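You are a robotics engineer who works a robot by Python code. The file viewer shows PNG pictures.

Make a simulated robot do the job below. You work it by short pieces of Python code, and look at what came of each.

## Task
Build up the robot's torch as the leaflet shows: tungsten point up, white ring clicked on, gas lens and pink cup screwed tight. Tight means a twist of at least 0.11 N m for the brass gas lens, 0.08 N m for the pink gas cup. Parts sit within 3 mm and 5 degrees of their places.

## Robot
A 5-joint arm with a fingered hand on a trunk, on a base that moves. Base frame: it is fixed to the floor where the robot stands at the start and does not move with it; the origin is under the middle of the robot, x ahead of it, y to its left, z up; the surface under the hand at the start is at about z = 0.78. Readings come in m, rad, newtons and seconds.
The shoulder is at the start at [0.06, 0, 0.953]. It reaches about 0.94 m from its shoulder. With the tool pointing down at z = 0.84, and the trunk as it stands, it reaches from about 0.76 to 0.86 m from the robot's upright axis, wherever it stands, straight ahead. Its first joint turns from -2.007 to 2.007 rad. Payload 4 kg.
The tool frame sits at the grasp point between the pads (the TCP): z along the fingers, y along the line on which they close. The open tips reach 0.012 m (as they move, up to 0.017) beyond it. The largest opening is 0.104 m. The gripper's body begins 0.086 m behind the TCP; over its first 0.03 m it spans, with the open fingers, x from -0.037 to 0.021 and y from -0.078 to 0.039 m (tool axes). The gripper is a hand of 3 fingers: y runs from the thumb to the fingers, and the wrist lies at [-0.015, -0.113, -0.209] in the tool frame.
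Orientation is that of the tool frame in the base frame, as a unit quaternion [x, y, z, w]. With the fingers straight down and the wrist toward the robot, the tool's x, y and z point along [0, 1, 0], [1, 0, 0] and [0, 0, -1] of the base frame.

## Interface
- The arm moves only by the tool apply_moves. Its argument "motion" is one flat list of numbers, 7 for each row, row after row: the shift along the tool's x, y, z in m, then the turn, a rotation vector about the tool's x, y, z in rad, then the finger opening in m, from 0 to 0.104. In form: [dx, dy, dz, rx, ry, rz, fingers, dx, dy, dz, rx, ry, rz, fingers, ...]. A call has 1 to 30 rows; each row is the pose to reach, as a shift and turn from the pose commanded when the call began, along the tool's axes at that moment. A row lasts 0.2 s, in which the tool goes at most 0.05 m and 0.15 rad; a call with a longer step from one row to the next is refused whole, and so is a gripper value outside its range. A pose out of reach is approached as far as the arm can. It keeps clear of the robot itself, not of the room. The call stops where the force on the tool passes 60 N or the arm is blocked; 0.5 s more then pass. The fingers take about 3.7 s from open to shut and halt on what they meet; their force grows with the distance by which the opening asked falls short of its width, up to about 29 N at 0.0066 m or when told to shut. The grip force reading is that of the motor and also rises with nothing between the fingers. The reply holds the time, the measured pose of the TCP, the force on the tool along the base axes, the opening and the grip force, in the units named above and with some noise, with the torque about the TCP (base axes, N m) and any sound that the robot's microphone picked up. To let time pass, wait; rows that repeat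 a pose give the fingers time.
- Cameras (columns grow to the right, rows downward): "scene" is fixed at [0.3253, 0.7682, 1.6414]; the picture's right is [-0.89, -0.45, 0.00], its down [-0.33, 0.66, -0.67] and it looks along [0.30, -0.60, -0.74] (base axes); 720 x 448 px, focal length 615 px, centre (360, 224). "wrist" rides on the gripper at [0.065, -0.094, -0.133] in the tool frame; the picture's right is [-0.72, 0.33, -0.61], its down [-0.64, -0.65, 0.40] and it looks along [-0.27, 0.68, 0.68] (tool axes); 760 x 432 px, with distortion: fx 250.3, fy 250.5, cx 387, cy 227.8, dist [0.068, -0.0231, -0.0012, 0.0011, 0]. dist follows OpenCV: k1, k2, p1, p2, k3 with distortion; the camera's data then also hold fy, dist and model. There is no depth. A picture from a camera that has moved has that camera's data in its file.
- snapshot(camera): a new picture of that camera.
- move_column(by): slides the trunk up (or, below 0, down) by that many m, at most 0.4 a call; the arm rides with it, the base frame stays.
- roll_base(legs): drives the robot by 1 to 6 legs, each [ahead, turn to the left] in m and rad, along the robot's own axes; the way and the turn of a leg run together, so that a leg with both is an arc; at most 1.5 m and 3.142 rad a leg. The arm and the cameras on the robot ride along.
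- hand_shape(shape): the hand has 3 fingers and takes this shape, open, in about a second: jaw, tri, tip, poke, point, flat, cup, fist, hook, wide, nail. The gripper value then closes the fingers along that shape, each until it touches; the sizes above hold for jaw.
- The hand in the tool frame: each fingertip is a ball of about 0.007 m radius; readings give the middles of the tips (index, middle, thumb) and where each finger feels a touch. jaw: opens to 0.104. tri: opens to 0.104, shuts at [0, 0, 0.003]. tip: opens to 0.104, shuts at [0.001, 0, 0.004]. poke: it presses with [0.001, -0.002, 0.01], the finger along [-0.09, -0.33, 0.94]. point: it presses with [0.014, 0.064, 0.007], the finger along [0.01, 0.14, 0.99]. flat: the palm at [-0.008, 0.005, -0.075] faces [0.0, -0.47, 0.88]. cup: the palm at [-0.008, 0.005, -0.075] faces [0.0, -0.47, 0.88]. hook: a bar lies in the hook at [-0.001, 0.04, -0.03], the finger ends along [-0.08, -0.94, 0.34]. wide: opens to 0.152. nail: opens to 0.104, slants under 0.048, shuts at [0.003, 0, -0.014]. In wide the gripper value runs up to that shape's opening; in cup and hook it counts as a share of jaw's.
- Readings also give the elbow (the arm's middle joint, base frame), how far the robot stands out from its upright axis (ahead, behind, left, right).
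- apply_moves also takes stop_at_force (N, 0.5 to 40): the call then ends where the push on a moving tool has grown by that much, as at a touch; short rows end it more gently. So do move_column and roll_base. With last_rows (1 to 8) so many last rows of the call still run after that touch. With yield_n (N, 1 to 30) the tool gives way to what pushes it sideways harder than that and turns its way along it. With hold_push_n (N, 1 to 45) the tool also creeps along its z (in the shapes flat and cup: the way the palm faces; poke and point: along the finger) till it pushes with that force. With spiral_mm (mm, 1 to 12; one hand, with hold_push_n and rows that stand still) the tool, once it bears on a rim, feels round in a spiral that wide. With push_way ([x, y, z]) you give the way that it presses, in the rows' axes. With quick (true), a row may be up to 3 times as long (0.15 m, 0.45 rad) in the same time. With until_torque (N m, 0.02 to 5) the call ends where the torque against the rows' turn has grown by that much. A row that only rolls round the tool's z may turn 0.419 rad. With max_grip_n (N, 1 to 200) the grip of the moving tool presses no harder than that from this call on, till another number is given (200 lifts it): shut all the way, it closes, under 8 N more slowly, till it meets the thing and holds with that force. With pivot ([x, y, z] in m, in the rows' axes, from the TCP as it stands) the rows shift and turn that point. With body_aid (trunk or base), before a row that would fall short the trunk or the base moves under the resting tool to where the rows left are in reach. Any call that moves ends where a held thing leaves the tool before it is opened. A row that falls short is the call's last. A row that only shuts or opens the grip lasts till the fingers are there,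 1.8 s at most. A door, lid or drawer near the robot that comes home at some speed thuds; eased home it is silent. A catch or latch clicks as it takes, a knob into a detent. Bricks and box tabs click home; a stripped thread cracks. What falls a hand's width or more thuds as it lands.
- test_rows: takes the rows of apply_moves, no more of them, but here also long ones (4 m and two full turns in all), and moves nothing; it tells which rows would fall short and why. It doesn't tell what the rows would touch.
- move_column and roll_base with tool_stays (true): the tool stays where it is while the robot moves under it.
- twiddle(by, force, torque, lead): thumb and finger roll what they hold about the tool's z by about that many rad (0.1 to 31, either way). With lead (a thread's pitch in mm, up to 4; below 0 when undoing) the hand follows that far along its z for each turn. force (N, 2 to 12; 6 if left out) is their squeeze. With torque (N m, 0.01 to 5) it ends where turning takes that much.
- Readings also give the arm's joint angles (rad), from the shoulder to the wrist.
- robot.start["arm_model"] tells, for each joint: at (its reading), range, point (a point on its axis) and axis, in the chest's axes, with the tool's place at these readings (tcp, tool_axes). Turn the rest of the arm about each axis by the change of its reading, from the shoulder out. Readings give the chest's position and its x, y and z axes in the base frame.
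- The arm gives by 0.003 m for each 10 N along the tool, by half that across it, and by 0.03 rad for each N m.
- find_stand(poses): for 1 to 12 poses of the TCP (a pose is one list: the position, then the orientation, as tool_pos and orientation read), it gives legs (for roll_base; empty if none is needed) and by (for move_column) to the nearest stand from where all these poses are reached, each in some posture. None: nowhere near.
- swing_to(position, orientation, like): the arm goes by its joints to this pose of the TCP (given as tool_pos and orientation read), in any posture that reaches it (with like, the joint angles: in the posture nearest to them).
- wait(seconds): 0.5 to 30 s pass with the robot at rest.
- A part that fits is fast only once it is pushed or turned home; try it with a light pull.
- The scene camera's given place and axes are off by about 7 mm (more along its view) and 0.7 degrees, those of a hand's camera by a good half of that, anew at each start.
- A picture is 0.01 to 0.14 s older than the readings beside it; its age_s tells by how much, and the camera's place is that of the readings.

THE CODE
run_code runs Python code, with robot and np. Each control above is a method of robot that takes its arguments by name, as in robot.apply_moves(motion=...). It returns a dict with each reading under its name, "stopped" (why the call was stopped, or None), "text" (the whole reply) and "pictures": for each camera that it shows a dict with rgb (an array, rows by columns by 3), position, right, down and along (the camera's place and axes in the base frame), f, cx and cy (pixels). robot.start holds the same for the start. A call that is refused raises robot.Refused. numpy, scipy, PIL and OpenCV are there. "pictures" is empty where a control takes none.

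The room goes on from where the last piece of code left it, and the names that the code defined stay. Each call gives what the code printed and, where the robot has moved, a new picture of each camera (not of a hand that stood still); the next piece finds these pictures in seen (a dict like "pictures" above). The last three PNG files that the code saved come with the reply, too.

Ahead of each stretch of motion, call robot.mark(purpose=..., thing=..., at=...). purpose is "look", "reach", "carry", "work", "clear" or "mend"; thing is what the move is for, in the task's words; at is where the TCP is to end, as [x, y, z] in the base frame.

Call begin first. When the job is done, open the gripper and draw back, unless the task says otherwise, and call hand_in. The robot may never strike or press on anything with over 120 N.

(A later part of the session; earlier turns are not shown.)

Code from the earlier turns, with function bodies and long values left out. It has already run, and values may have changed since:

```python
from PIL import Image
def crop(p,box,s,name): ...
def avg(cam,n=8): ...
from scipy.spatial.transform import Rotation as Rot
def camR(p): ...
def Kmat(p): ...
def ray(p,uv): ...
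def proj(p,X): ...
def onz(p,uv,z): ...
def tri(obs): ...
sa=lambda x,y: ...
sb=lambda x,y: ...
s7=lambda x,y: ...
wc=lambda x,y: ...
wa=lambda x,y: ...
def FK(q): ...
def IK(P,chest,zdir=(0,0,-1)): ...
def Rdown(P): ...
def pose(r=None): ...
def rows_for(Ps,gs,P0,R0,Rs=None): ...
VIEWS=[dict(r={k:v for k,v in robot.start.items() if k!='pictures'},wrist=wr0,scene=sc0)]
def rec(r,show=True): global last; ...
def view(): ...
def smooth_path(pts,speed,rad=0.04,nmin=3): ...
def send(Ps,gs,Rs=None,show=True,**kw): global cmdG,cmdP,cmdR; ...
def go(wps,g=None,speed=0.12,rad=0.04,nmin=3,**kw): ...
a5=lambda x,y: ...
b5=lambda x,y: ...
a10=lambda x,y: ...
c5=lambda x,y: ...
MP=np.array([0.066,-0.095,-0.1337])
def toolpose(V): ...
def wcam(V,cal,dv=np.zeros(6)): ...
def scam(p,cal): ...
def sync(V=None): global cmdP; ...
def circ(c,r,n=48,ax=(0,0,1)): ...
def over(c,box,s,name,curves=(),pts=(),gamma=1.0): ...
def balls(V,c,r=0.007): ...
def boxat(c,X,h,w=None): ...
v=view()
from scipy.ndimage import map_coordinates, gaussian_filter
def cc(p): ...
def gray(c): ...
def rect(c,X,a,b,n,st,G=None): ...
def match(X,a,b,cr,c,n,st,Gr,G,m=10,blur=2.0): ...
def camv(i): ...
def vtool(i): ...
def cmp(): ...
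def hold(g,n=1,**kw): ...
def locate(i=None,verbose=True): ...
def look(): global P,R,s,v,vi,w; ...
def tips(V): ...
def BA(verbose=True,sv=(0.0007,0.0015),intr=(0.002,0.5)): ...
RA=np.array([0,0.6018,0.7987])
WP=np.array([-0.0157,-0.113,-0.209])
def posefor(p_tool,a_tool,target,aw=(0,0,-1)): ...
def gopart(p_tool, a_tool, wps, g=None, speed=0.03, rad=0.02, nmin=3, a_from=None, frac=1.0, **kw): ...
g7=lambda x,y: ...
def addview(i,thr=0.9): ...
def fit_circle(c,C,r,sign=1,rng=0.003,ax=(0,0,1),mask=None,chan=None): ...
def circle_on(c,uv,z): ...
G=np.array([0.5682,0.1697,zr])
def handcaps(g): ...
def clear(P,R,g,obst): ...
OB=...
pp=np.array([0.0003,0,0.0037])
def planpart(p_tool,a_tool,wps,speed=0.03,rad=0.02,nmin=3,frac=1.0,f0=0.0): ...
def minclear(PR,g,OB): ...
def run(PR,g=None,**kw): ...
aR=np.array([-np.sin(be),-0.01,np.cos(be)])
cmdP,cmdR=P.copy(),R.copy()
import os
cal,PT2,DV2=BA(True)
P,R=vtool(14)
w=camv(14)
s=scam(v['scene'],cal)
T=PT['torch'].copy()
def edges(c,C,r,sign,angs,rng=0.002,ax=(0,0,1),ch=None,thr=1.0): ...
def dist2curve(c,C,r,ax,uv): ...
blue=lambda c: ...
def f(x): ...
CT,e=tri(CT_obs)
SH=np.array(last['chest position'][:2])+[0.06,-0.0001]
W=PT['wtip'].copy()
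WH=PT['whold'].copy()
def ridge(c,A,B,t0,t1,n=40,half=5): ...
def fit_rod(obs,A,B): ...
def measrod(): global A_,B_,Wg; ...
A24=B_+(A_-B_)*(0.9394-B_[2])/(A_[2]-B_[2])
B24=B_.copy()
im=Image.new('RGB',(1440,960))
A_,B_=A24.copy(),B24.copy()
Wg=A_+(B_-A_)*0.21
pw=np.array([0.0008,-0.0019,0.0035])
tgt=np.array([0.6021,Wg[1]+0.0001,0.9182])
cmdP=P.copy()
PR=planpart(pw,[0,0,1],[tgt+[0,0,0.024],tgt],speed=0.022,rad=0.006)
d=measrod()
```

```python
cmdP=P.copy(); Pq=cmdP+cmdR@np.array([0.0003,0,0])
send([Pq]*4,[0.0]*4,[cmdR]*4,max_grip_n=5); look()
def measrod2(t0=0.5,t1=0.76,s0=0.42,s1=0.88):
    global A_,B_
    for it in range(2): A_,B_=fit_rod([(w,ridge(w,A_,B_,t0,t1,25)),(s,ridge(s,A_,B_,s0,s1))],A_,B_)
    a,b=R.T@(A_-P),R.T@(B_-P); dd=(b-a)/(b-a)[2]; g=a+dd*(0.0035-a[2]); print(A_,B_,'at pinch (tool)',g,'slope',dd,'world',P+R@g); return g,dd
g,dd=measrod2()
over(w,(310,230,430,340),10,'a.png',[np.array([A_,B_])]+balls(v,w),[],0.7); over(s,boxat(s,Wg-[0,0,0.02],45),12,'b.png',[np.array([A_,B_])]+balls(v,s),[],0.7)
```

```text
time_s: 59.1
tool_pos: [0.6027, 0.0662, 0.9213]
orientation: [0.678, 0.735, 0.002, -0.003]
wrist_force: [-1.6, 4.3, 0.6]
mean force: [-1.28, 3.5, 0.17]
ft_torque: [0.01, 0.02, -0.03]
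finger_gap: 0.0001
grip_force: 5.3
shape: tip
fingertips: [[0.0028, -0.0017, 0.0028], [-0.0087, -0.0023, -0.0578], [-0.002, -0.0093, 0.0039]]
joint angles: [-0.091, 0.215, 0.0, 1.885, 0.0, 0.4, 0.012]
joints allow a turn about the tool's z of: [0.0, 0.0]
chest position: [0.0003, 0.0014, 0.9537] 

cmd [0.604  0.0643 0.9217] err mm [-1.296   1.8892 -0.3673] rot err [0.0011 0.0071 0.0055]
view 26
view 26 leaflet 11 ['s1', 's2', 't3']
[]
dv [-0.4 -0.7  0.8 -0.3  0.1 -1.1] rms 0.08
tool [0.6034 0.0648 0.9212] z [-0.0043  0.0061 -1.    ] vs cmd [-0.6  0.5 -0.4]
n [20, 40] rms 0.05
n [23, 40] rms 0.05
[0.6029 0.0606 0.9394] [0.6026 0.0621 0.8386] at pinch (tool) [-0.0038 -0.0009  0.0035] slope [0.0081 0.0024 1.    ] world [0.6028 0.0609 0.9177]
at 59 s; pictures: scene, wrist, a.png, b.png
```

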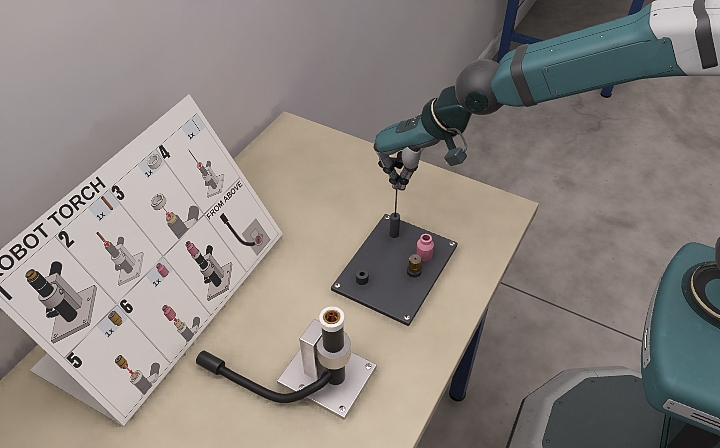

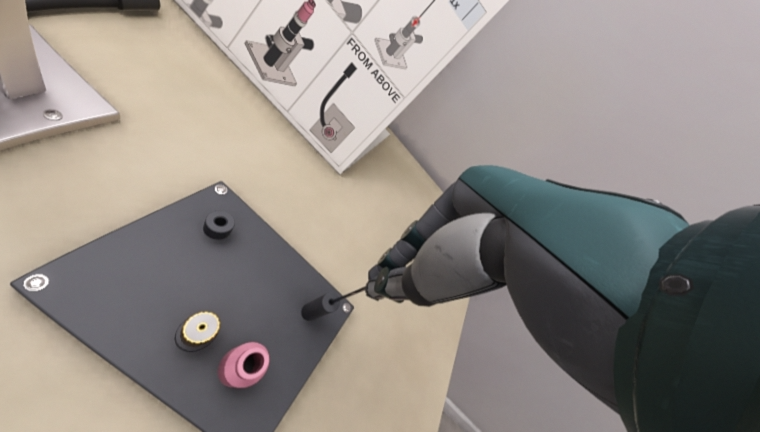

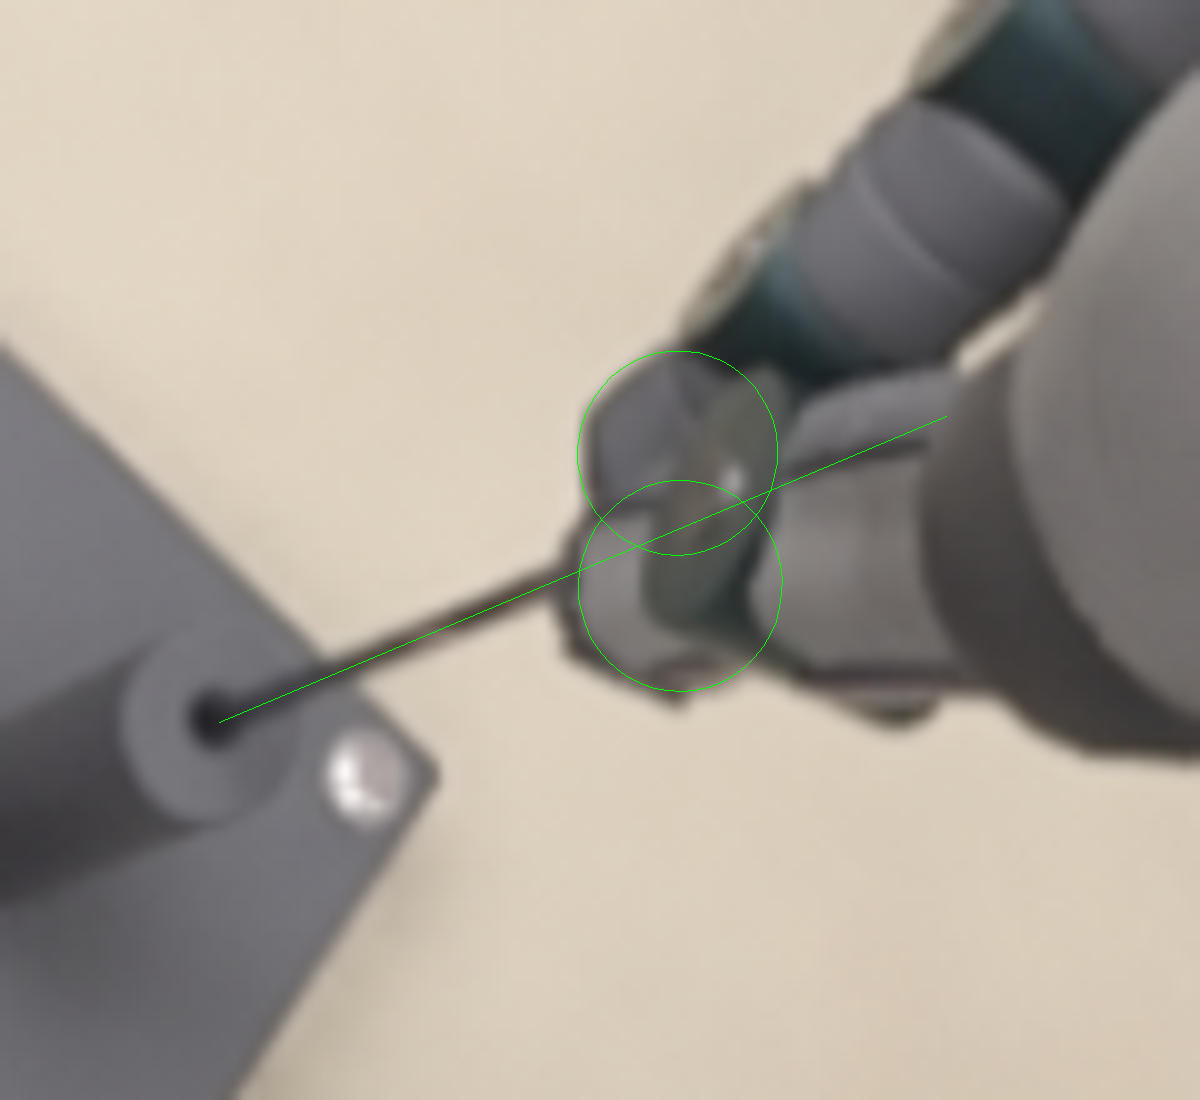

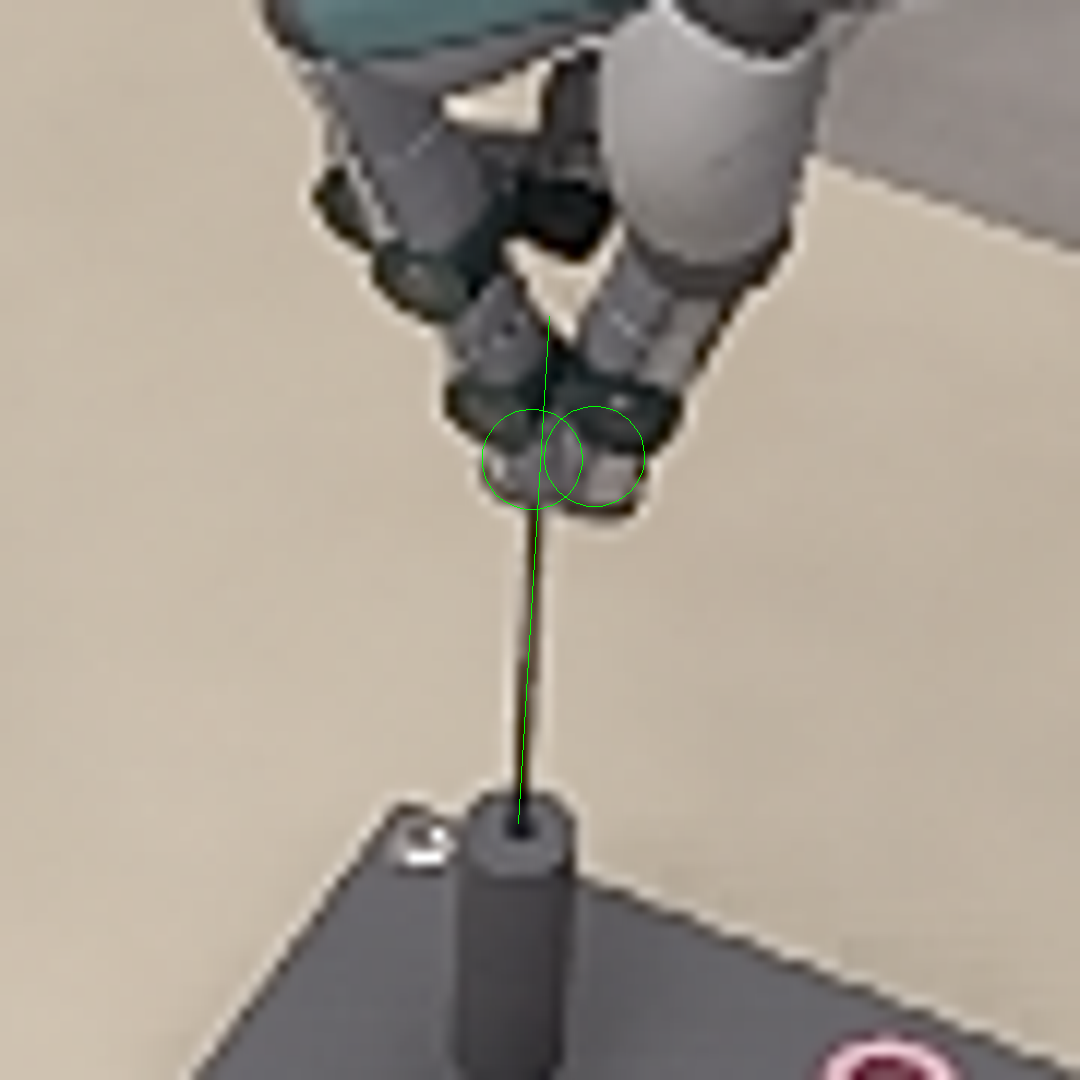

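```python
# rod diameter from the close views
for i in (10,11,13):
    c=camv(i); G_=gray(c); out=[]
    for t in np.linspace(0.10,0.2,5):
        X=W+(WH-W)*t; n=np.cross([0,0,1],X-c['position']); n/=np.linalg.norm(n); tt=np.linspace(-0.004,0.004,161); uv=proj(c,X+tt[:,None]*n)
        p=map_coordinates(G_,[uv[:,1]-.5,uv[:,0]-.5],order=3); g_=np.gradient(gaussian_filter(p,2)); out.append(round((tt[g_.argmax()]-tt[g_.argmin()])*1e3,2))
    print(i,out)
cmdP=P.copy()
hold(0.022,1,show=False)
run(planpart([0,0,0],[0,0,1],[cmdP+[0,-0.002,0.03]],speed=0.05),0.03,show=False)
rec(robot.hand_shape(shape='tri')); cmdG=0.104
```

```text
10 [np.float64(3.0), np.float64(3.15), np.float64(3.0), np.float64(3.0), np.float64(3.2)]
11 [np.float64(3.05), np.float64(3.0), np.float64(2.0), np.float64(3.05), np.float64(3.1)]
13 [np.float64(3.05), np.float64(3.0), np.float64(2.9), np.float64(3.1), np.float64(2.95)]
time_s: 63.1
tool_pos: [0.6049, 0.0624, 0.9495]
orientation: [0.678, 0.735, 0.001, -0.002]
wrist_force: [-0.5, 0.3, -1.0]
ft_torque: [0.0, 0.0, -0.02]
finger_gap: 0.0961
grip_force: 0.1
shape: tri
fingertips: [[0.0087, 0.0547, 0.004], [-0.01, 0.0548, 0.004], [-0.0001, -0.0572, 0.002]]
joint angles: [-0.087, 0.185, 0.0, 1.834, 0.0, 0.478, 0.009]
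chest position: [0.0004, 0.0011, 0.9537]
at 63 s; pictures: scene, wrist
```

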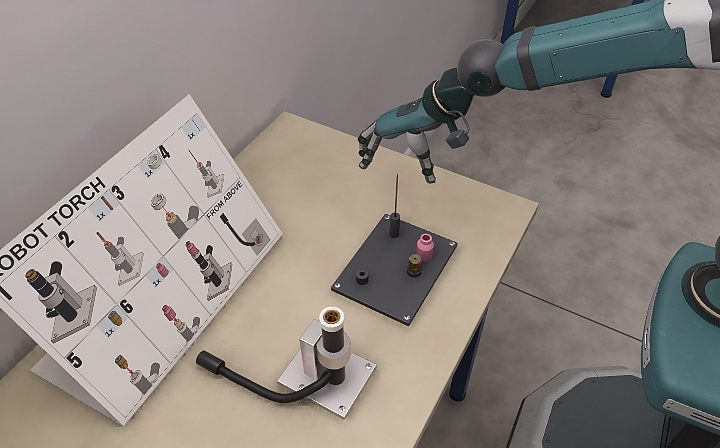

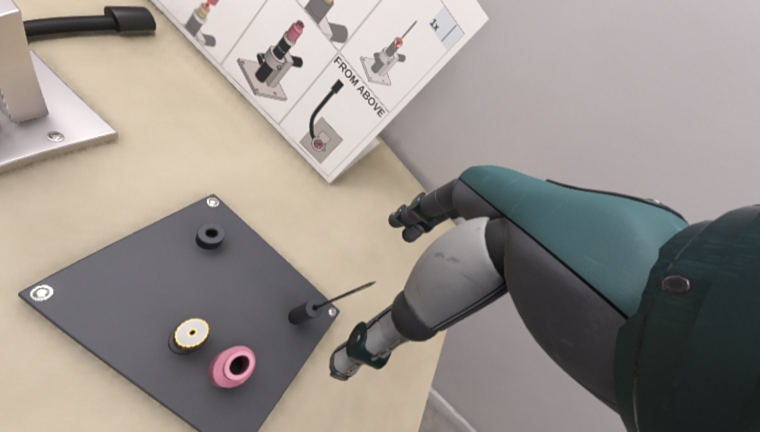

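```python
hold(0.022,2); look()
A_,B_=np.array([0.6029,0.0606,0.9394]),np.array([0.6026,0.0621,0.8386])
g,dd=measrod2(0.1,0.7,0.15,0.88)
over(w,(330,220,450,340),10,'a.png',gamma=0.55); over(s,boxat(s,P+[0,0,0.01],35),16,'b.png',gamma=0.55)
```

```text
time_s: 67.4
tool_pos: [0.6049, 0.0624, 0.9495]
orientation: [0.678, 0.735, 0.001, -0.002]
wrist_force: [0.6, -0.1, -0.9]
mean force: [-0.01, -0.04, -0.06]
ft_torque: [0.01, 0.0, -0.01]
finger_gap: 0.0231
grip_force: 0.0
shape: tri
fingertips: [[0.007, 0.018, 0.0029], [-0.0094, 0.0177, 0.0041], [0.0003, -0.0194, 0.0027]]
joint angles: [-0.087, 0.185, 0.0, 1.834, 0.0, 0.478, 0.009]
joints allow a turn about the tool's z of: [0.0, 0.0]
chest position: [0.0004, 0.0011, 0.9537] 

cmd [0.6034 0.0628 0.9512] err mm [ 1.4795 -0.3912 -1.7175] rot err [0.0012 0.0043 0.0032]
view 27
view 27 leaflet 18 ['s1', 's2', 't3']
[]
dv [ 0.2  0.3  0.9 -1.  -0.5 -1. ] rms 0.08
tool [0.6049 0.0623 0.9507] z [-0.0035  0.0045 -1.    ] vs cmd [ 1.4 -0.4 -0.5]
n [18, 40] rms 0.04
n [18, 40] rms 0.04
[0.6031 0.0609 0.9394] [0.6025 0.0624 0.8386] at pinch (tool) [-0.0015 -0.0018  0.0035] slope [ 0.0104 -0.0021  1.    ] world [0.6031 0.0608 0.9472]
at 67 s; pictures: scene, wrist, a.png, b.png
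```

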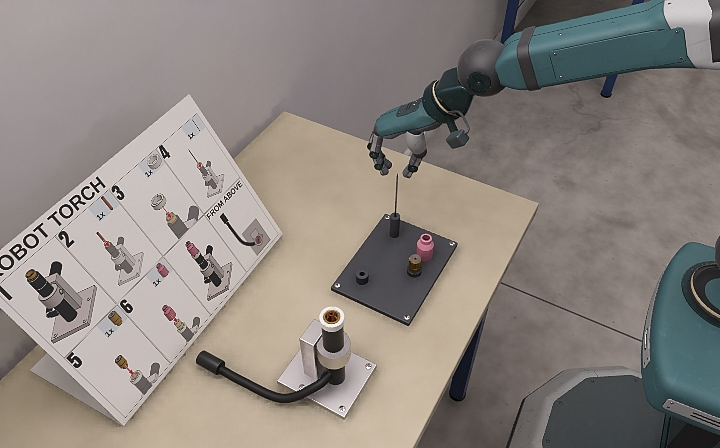

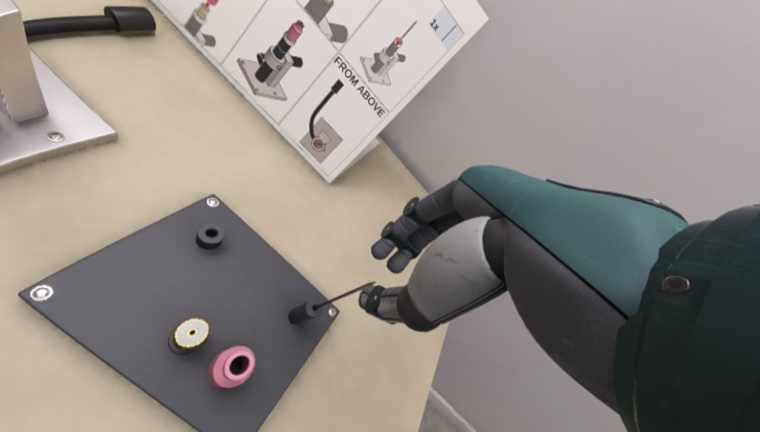

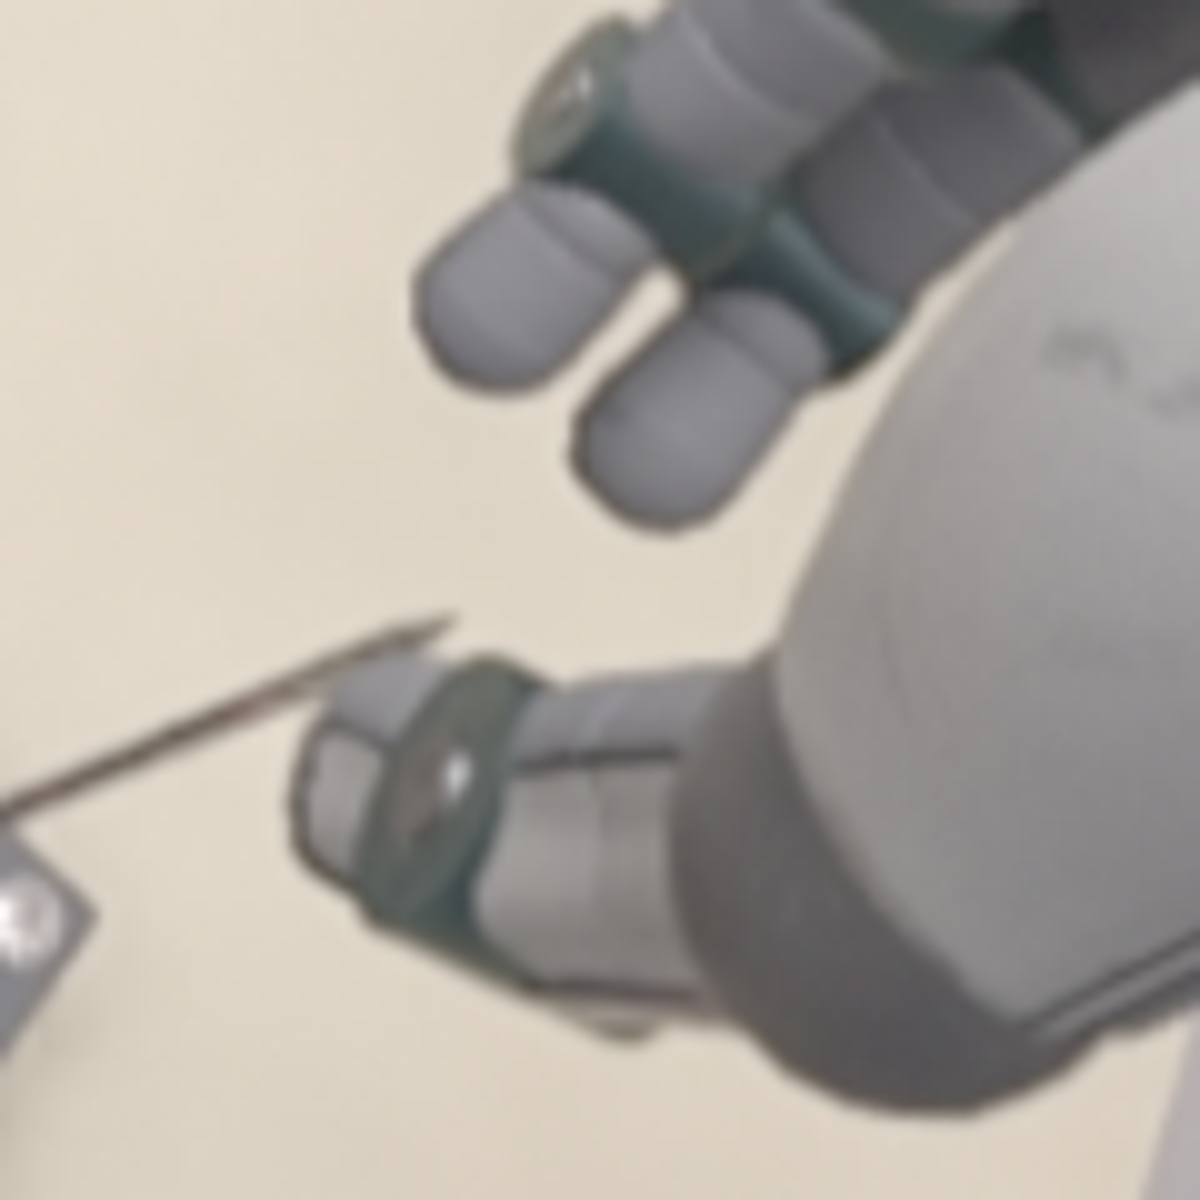

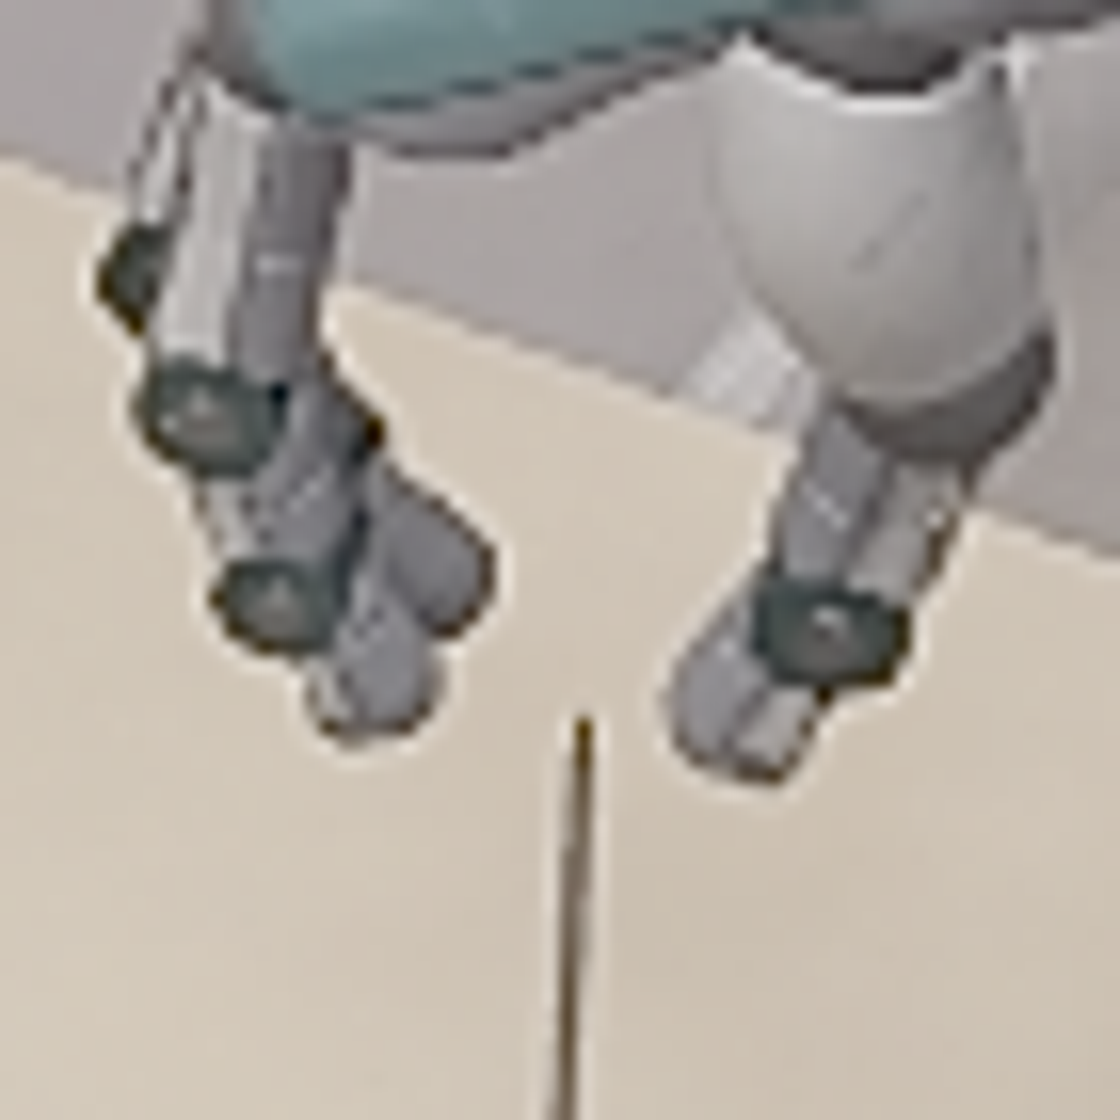

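```python
robot.mark(purpose='look',thing='tungsten',at=[float(x) for x in P])
hold(0.0,3,max_grip_n=4); look()
over(w,(330,220,450,340),10,'a.png',gamma=0.55); over(s,boxat(s,P+[0,0,0.01],35),16,'b.png',gamma=0.55)
```

```text
time_s: 69.4
tool_pos: [0.6049, 0.0624, 0.9495]
orientation: [0.678, 0.735, 0.001, -0.002]
wrist_force: [0.6, -0.1, 0.9]
mean force: [-0.03, 0.3, 0.08]
ft_torque: [0.01, 0.01, 0.0]
finger_gap: 0.0
grip_force: 2.8
shape: tri
fingertips: [[0.0095, 0.0026, 0.0034], [-0.0095, 0.0027, 0.0041], [-0.0008, -0.0071, 0.0029]]
joint angles: [-0.087, 0.185, 0.0, 1.834, 0.0, 0.478, 0.009]
joints allow a turn about the tool's z of: [0.0, 0.0]
chest position: [0.0004, 0.0011, 0.9537] 

cmd [0.6034 0.0628 0.9512] err mm [ 1.4795 -0.3912 -1.7175] rot err [0.0012 0.0043 0.0032]
view 28
view 28 leaflet 18 ['s1', 's2', 't3']
[]
dv [ 0.1  0.5  1.1 -0.4 -0.2 -0.9] rms 0.1
tool [0.6049 0.0623 0.9505] z [-0.0029  0.0047 -1.    ] vs cmd [ 1.5 -0.5 -0.7]
at 69 s; pictures: scene, wrist, a.png, b.png
```

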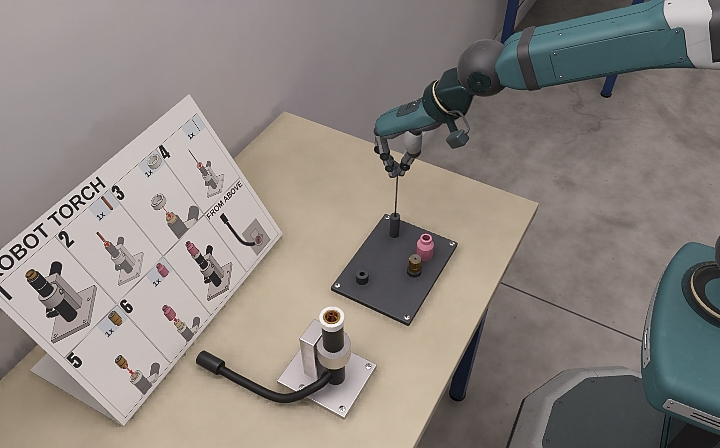

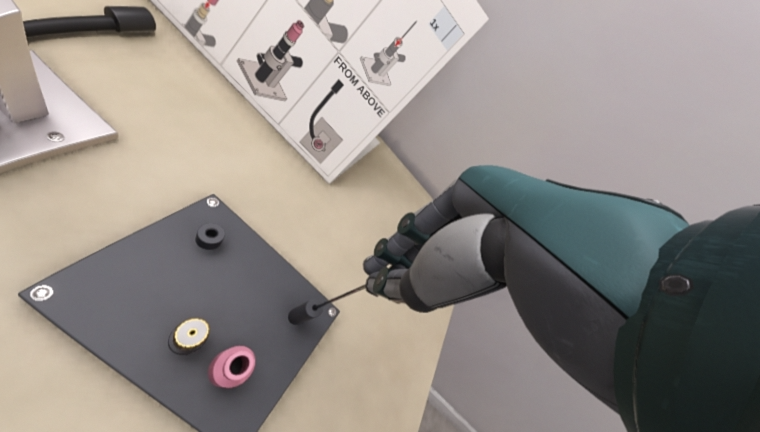

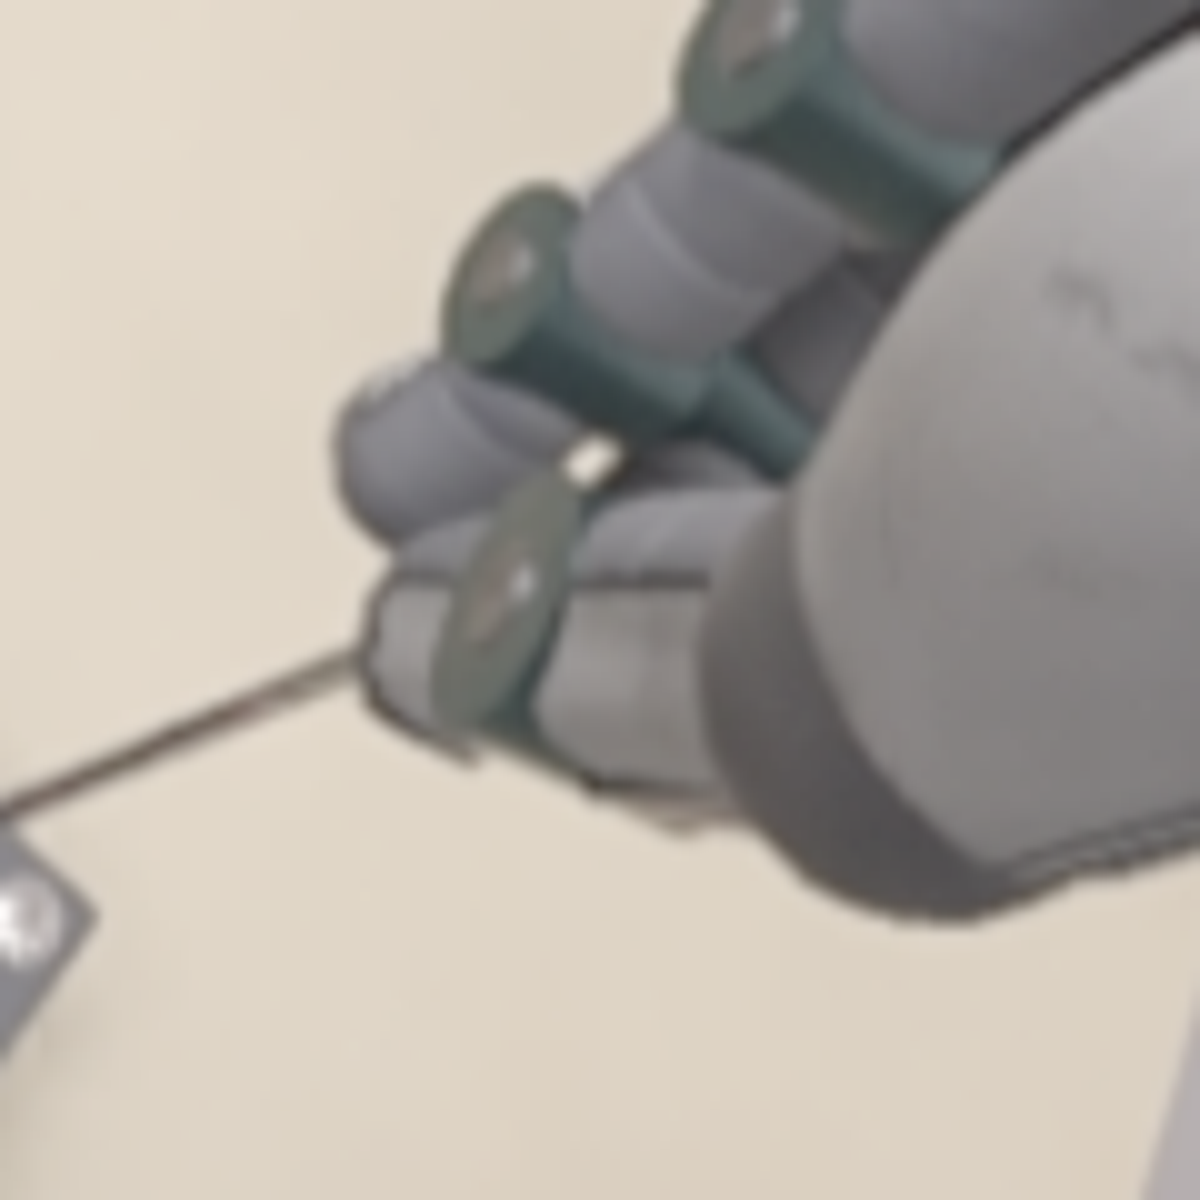

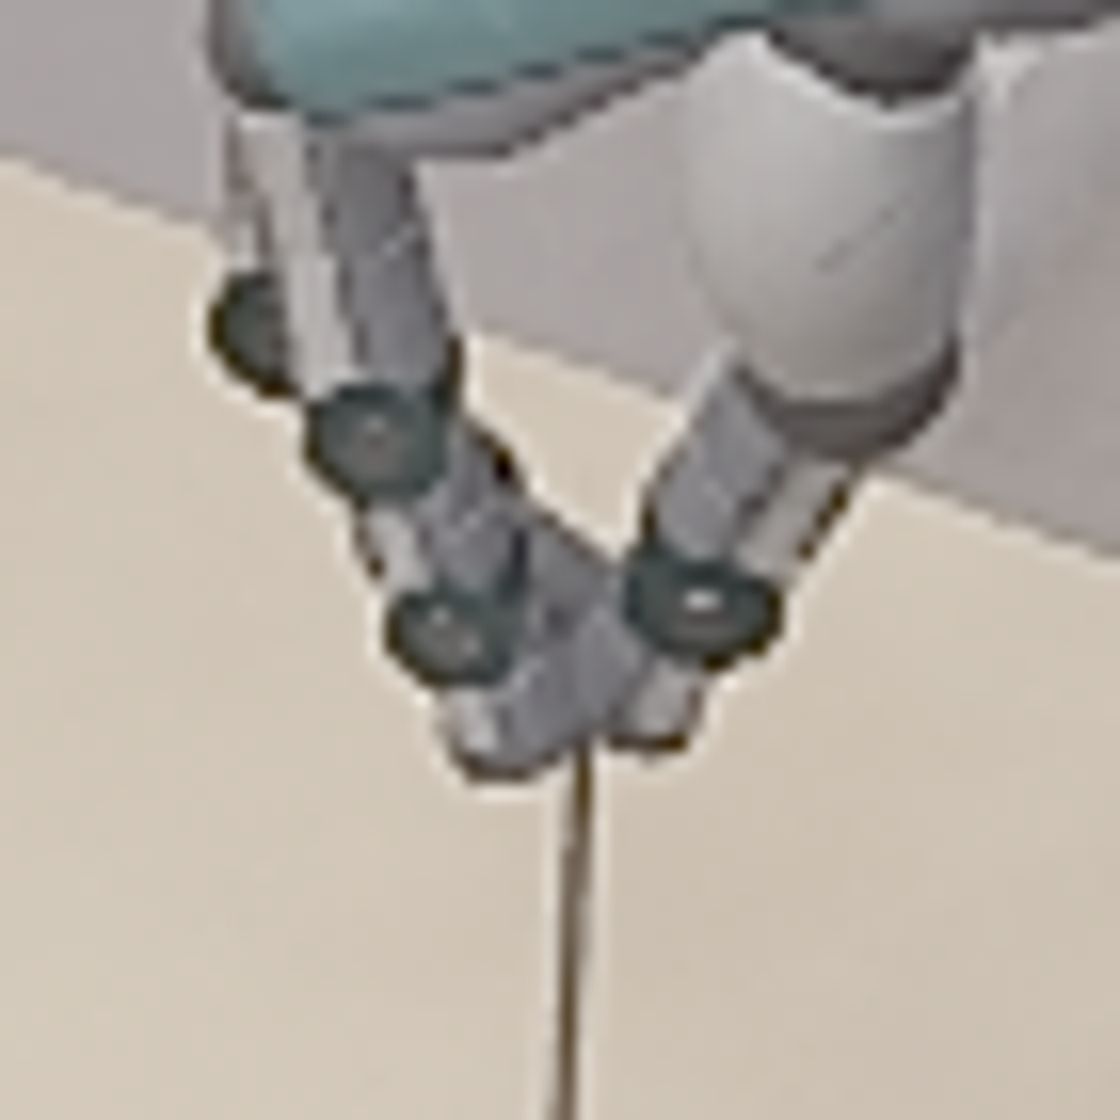

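```python
bx=boxat(s,P+[0,0,0.01],35)
for nm,a,b in [('DIP',(503,262),(447,630)),('PIP',(755,25),(375,432)),('thumbIP',(502,603),(705,602))]:
    X,e=tri([(w,(330+a[0]/10,220+a[1]/10)),(s,(bx[0]+b[0]/16,bx[1]+b[1]/16))]); print('shut',nm,R.T@(X-P),e)
P7,R7=vtool(27); w7=camv(27); bx=boxat(s,P7+[0,0,0.01],35)
for nm,a,b in [('DIP',(563,105),(278,602)),('thumbIP',(430,792),(830,628))]:
    X,e=tri([(w7,(330+a[0]/10,220+a[1]/10)),(s,(bx[0]+b[0]/16,bx[1]+b[1]/16))]); print('22mm',nm,R7.T@(X-P7),e)
OB2={k:OB[k] for k in ('lens','cup','Wh','holder')}; OB2['torch']=(T,0.0167,0.952); OB2['post']=(np.array([0.597,0.365]),0.024,0.89); OB2['collar']=(T,0.025,0.885)
for be in [60,75,90,-90]:
  a=np.array([-np.sin(np.radians(be)),0,np.cos(np.radians(be))])
  for X in [(0.603,0.061,0.915),(0.603,0.061,1.1),(T[0],T[1],1.1),(T[0],T[1],0.985)]:
    def posefor2(p_tool,a_tool,target):
        a=np.array(a_tool,float);a/=np.linalg.norm(a); r=RA/np.linalg.norm(RA); h=r-(r@a)*a; h/=np.linalg.norm(h); l=np.cross(h,a); Bm=np.array([h,l,-a])
        off=l@(np.array(p_tool)-WP); d=np.array(target[:2])-SH; th=np.arctan2(d[1],d[0])-np.arcsin(off/np.linalg.norm(d))
        Rq=Rot.from_euler('z',th).as_matrix()@Bm; return np.array(target)-Rq@np.array(p_tool),Rq
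    Pq,Rq=posefor2([0,0,0],a,X)
    print(be,X,round(np.linalg.det(Rq),2),'y',Rq[:,1].round(2),'z',Rq[:,2].round(2),'cam',(Pq+Rq@MP).round(3),min(clear(Pq,Rq,0.02,OB2).values()),robot.test_rows(motion=rows_for([Pq],[0.02],P,cmdR,[Rq]))['text'].split('\n')[0])
print(posefor2(pp,aR,G),posefor(pp,aR,G))
```

```text
shut DIP [ 0.0167  0.0076 -0.012 ] [0.0001, 0.0001]
shut PIP [ 0.018   0.0154 -0.0363] [0.0006, 0.0006]
shut thumbIP [ 0.0092 -0.0172 -0.0173] [0.0003, 0.0003]
22mm DIP [ 0.0163  0.0258 -0.0089] [0.0005, 0.0005]
22mm thumbIP [ 0.0089 -0.0303 -0.0178] [0.0003, 0.0003]
60 (0.603, 0.061, 0.915) 1.0 y [ 0.68 -0.73  0.  ] z [ 0.63  0.59 -0.5 ] cam [0.478 0.074 1.039] 67.2 would fall short: row 1 (row 1: the arm can't take that pose from this posture; short by 0.032 m and 1.222 rad; another posture of the arm reaches the last pose; with body_aid the robot looks for a place from which the rows are in reach)
60 (0.603, 0.061, 1.1) 1.0 y [ 0.68 -0.73  0.  ] z [ 0.63  0.59 -0.5 ] cam [0.478 0.074 1.224] 251.9 would fall short: row 1 (row 1: the arm can't take that pose from this posture; short by 0.135 m and 1.222 rad; another posture of the arm reaches the last pose; with body_aid the robot looks for a place from which the rows are in reach)
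60 (np.float64(0.5642340920075083), np.float64(0.36597553035060865), 1.1) 1.0 y [ 0.96 -0.29  0.  ] z [ 0.25  0.83 -0.5 ] cam [0.45  0.314 1.224] 138.5 would fall short: row 1 (row 1: the arm can't take that pose from this posture; short by 0.307 m and 1.012 rad; another posture of the arm reaches the last pose; with body_aid the robot looks for a place from which the rows are in reach)
60 (np.float64(0.5642340920075083), np.float64(0.36597553035060865), 0.985) 1.0 y [ 0.96 -0.29  0.  ] z [ 0.25  0.83 -0.5 ] cam [0.45  0.314 1.109] 23.5 would fall short: row 1 (row 1: the arm can't take that pose from this posture; short by 0.277 m and 1.012 rad; another posture of the arm reaches the last pose; with body_aid the robot looks for a place from which the rows are in reach)
75 (0.603, 0.061, 0.915) 1.0 y [ 0.65 -0.76  0.  ] z [ 0.74  0.62 -0.26] cam [0.456 0.061 1.013] 67.9 would fall short: row 1 (row 1: the arm can't take that pose from this posture; short by 0.033 m and 1.484 rad; another posture of the arm reaches the last pose; with body_aid the robot looks for a place from which the rows are in reach)
75 (0.603, 0.061, 1.1) 1.0 y [ 0.65 -0.76  0.  ] z [ 0.74  0.62 -0.26] cam [0.456 0.061 1.198] 250.1 would fall short: row 1 (row 1: the arm can't take that pose from this posture; short by 0.141 m and 1.484 rad; another posture of the arm reaches the last pose; with body_aid the robot looks for a place from which the rows are in reach)
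75 (np.float64(0.5642340920075083), np.float64(0.36597553035060865), 1.1) 1.0 y [ 0.94 -0.34  0.  ] z [ 0.32  0.91 -0.26] cam [0.437 0.292 1.198] 136.6 would fall short: row 1 (row 1: the arm can't take that pose from this posture; short by 0.316 m and 1.292 rad; another posture of the arm reaches the last pose; with body_aid the robot looks for a place from which the rows are in reach)
75 (np.float64(0.5642340920075083), np.float64(0.36597553035060865), 0.985) 1.0 y [ 0.94 -0.34  0.  ] z [ 0.32  0.91 -0.26] cam [0.437 0.292 1.083] 24.3 would fall short: row 1 (row 1: the arm can't take that pose from this posture; short by 0.286 m and 1.292 rad; another posture of the arm reaches the last pose; with body_aid the robot looks for a place from which the rows are in reach)
90 (0.603, 0.061, 0.915) 1.0 y [ 0.64 -0.77  0.  ] z [ 0.77  0.64 -0.  ] cam [0.439 0.049 0.981] 61.1 would fall short: row 1 (row 1: the arm can't take that pose from this posture; short by 0.034 m and 1.745 rad; another posture of the arm reaches the last pose; with body_aid the robot looks for a place from which the rows are in reach)
90 (0.603, 0.061, 1.1) 1.0 y [ 0.64 -0.77  0.  ] z [ 0.77  0.64 -0.  ] cam [0.439 0.049 1.166] 222.8 would fall short: row 1 (row 1: the arm can't take that pose from this posture; short by 0.146 m and 1.745 rad; another posture of the arm reaches the last pose; with body_aid the robot looks for a place from which the rows are in reach)
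90 (np.float64(0.5642340920075083), np.float64(0.36597553035060865), 1.1) 1.0 y [ 0.94 -0.35  0.  ] z [ 0.35  0.94 -0.  ] cam [0.429 0.274 1.166] 127.0 would fall short: row 1 (row 1: the arm can't take that pose from this posture; short by 0.33 m and 1.571 rad; another posture of the arm reaches the last pose; with body_aid the robot looks for a place from which the rows are in reach)
90 (np.float64(0.5642340920075083), np.float64(0.36597553035060865), 0.985) 1.0 y [ 0.94 -0.35  0.  ] z [ 0.35  0.94 -0.  ] cam [0.429 0.274 1.051] 20.6 would fall short: row 1 (row 1: the arm can't take that pose from this posture; short by 0.298 m and 1.571 rad; another posture of the arm reaches the last pose; with body_aid the robot looks for a place from which the rows are in reach)
-90 (0.603, 0.061, 0.915) 1.0 y [0.45 0.89 0.  ] z [ 0.89 -0.45 -0.  ] cam [0.441 0.037 0.849] 59.3 would fall short: row 1 (row 1: the arm can't take that pose from this posture; short by 0.034 m and 1.763 rad; another posture of the arm reaches the last pose; with body_aid the robot looks for a place from which the rows are in reach)
-90 (0.603, 0.061, 1.1) 1.0 y [0.45 0.89 0.  ] z [ 0.89 -0.45 -0.  ] cam [0.441 0.037 1.034] 195.4 would fall short: row 1 (row 1: the arm can't take that pose from this posture; short by 0.144 m and 1.763 rad; another posture of the arm reaches the last pose; with body_aid the robot looks for a place from which the rows are in reach)
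-90 (np.float64(0.5642340920075083), np.float64(0.36597553035060865), 1.1) 1.0 y [-0.04  1.    0.  ] z [ 1.    0.04 -0.  ] cam [0.434 0.266 1.034] 135.8 would fall short: row 1 (row 1: the arm can't take that pose from this posture; short by 0.334 m and 2.025 rad; another posture of the arm reaches the last pose; with body_aid the robot looks for a place from which the rows are in reach)
-90 (np.float64(0.5642340920075083), np.float64(0.36597553035060865), 0.985) 1.0 y [-0.04  1.    0.  ] z [ 1.    0.04 -0.  ] cam [0.434 0.266 0.919] 23.6 would fall short: row 1 (row 1: the arm can't take that pose from this posture; short by 0.302 m and 2.025 rad; another posture of the arm reaches the last pose; with body_aid the robot looks for a place from which the rows are in reach)
(array([0.5684, 0.168 , 0.8036]), array([[ 0.2096,  0.9722,  0.104 ],
       [ 0.8892, -0.2338,  0.3933],
       [ 0.4067,  0.01  , -0.9135]])) (array([0.5684, 0.168 , 0.8036]), array([[ 0.2096,  0.9722,  0.104 ],
       [ 0.8892, -0.2338,  0.3933],
       [ 0.4067,  0.01  , -0.9135]]))
at 69 s; pictures: scene, wrist
```

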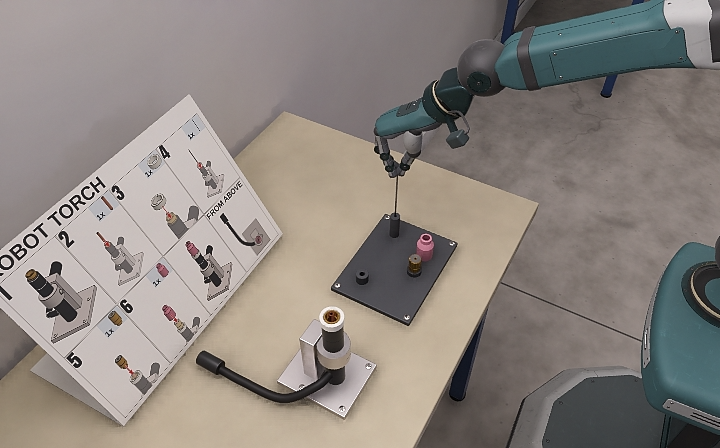

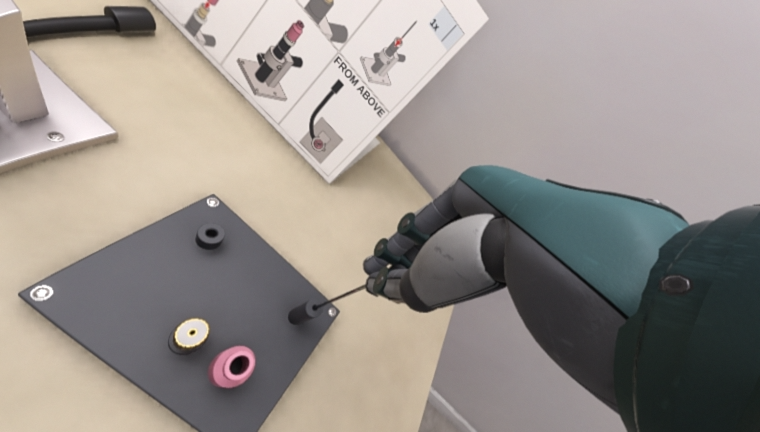

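```python
posefor=posefor2
from scipy.spatial.transform import Slerp
def planpart(p_tool,a_tool,wps,speed=0.03,rad=0.02,nmin=3,frac=1.0,f0=0.0):
    p_tool=np.array(p_tool,float); a1=np.array(a_tool,float)/np.linalg.norm(a_tool); a0=cmdR.T@np.array([0,0,-1.]); om=np.arccos(np.clip(a0@a1,-1,1))
    Xs,u=smooth_path([cmdP+cmdR@p_tool]+list(wps),speed,rad,nmin); out=[]
    for X,uu in zip(Xs,u):
        t=np.clip((uu-f0)/(frac-f0),0,1); a=a0+(a1-a0)*t if om<1e-3 else np.sin((1-t)*om)*a0+np.sin(t*om)*a1
        out.append(posefor(p_tool,a,X))
    return out
cmdP=P.copy(); aH=np.array([-1.,0,0]); pw=np.array([0,-0.001,0.003])
Wg=A_+(B_-A_)*0.222; tgt=np.array([0.6021,0.0628,0.917]); Rq=posefor(pw,aH,tgt)[1]; tgt+=Rq[:,2]*((Wg-tgt)@Rq[:,2]); print(tgt,Rq.T@(Wg-tgt))
PR=planpart(pw,aH,[tgt+[0,0,0.042],tgt+[0,0,0.010]],speed=0.03,nmin=22,frac=0.95,rad=0.01)
print(robot.test_rows(motion=rows_for([p for p,_ in PR],[0.022]*len(PR),cmdP,cmdR,[r for _,r in PR]))['text'],minclear(PR,0.022,OB2))
print(max(Rot.from_matrix(a[1].T@b[1]).magnitude() for a,b in zip(PR,PR[1:])))
```

```text
[0.6018 0.0626 0.917 ] [ 0.      0.0018 -0.    ]
every row is in reach
fingertips at the last pose, as now bent (base frame): [[0.604, 0.062, 0.937], [0.604, 0.061, 0.919], [0.597, 0.068, 0.928]] {'lens': 101.2, 'cup': 74.8, 'Wh': 72.8, 'holder': 147.6, 'torch': 250.6, 'post': 259.2, 'collar': 259.8}
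0.1307142495028985
at 69 s; pictures: scene, wrist
```

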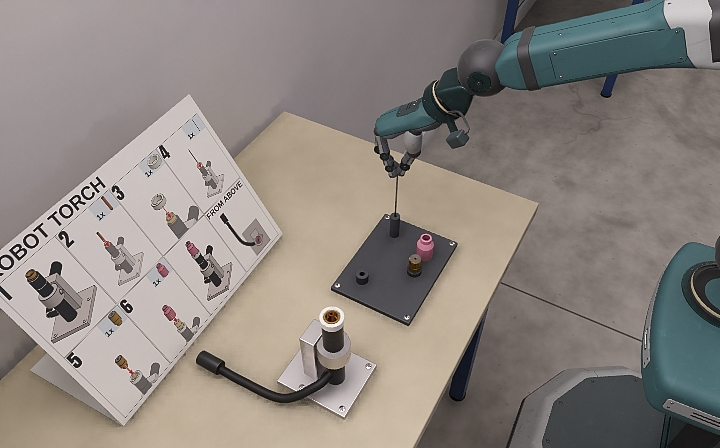

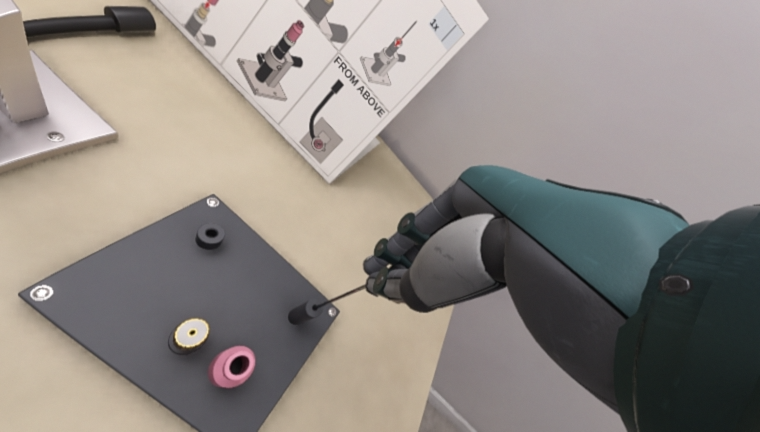

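```python
robot.mark(purpose='reach',thing='tungsten',at=[float(x) for x in posefor(pw,aH,tgt)[0]])
run(PR,0.028); look()
g=None
for it in range(2): A_,B_=fit_rod([(w,ridge(w,A_,B_,0.5,0.95,40)),(s,ridge(s,A_,B_,0.4,0.9))],A_,B_) if len(ridge(w,A_,B_,0.5,0.95,40))>5 else (A_,B_)
Wg=A_+(B_-A_)*0.222; print(A_,B_,R.T@(Wg-P))
over(w,(350,220,530,400),7,'a.png',[np.array([A_,B_])]+balls(v,w),[],0.6); over(s,boxat(s,Wg-[0,0,0.02],45),12,'b.png',[np.array([A_,B_])]+balls(v,s),[],0.7)
```

```text
time_s: 74.2
tool_pos: [0.5999, 0.0597, 0.9283]
orientation: [0.665, 0.24, 0.666, -0.239]
wrist_force: [0.2, -1.0, -0.6]
ft_torque: [0.0, 0.0, 0.04]
finger_gap: 0.0286
grip_force: 0.1
shape: tri
fingertips: [[0.0086, 0.021, 0.0044], [-0.0091, 0.0204, 0.0039], [0.0001, -0.022, 0.0037]]
joint angles: [-0.045, 0.436, 0.0, 2.442, 0.0, -1.306, 1.569]
joints allow a turn about the tool's z of: [0.349, -0.175]
chest position: [0.0004, 0.0011, 0.9537] 

cmd [0.6001 0.0599 0.927 ] err mm [-0.2441 -0.1967  1.3   ] rot err [ 0.0027  0.0009 -0.0018]
view 29
view 29 leaflet 31 []
[]
dv [ 1.1 -0.5 -1.1  0.6  0.7  0.1] rms 0.06
tool [0.5995 0.0591 0.927 ] z [ 0.7702  0.6378 -0.0011] vs cmd [-0.6 -0.8  0. ]
n [12, 36] rms 0.06
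n [13, 36] rms 0.06
[0.603  0.0606 0.9394] [0.6023 0.0629 0.8386] [-0.01    0.0006  0.0039]
at 74 s; pictures: scene, wrist, a.png, b.png
```

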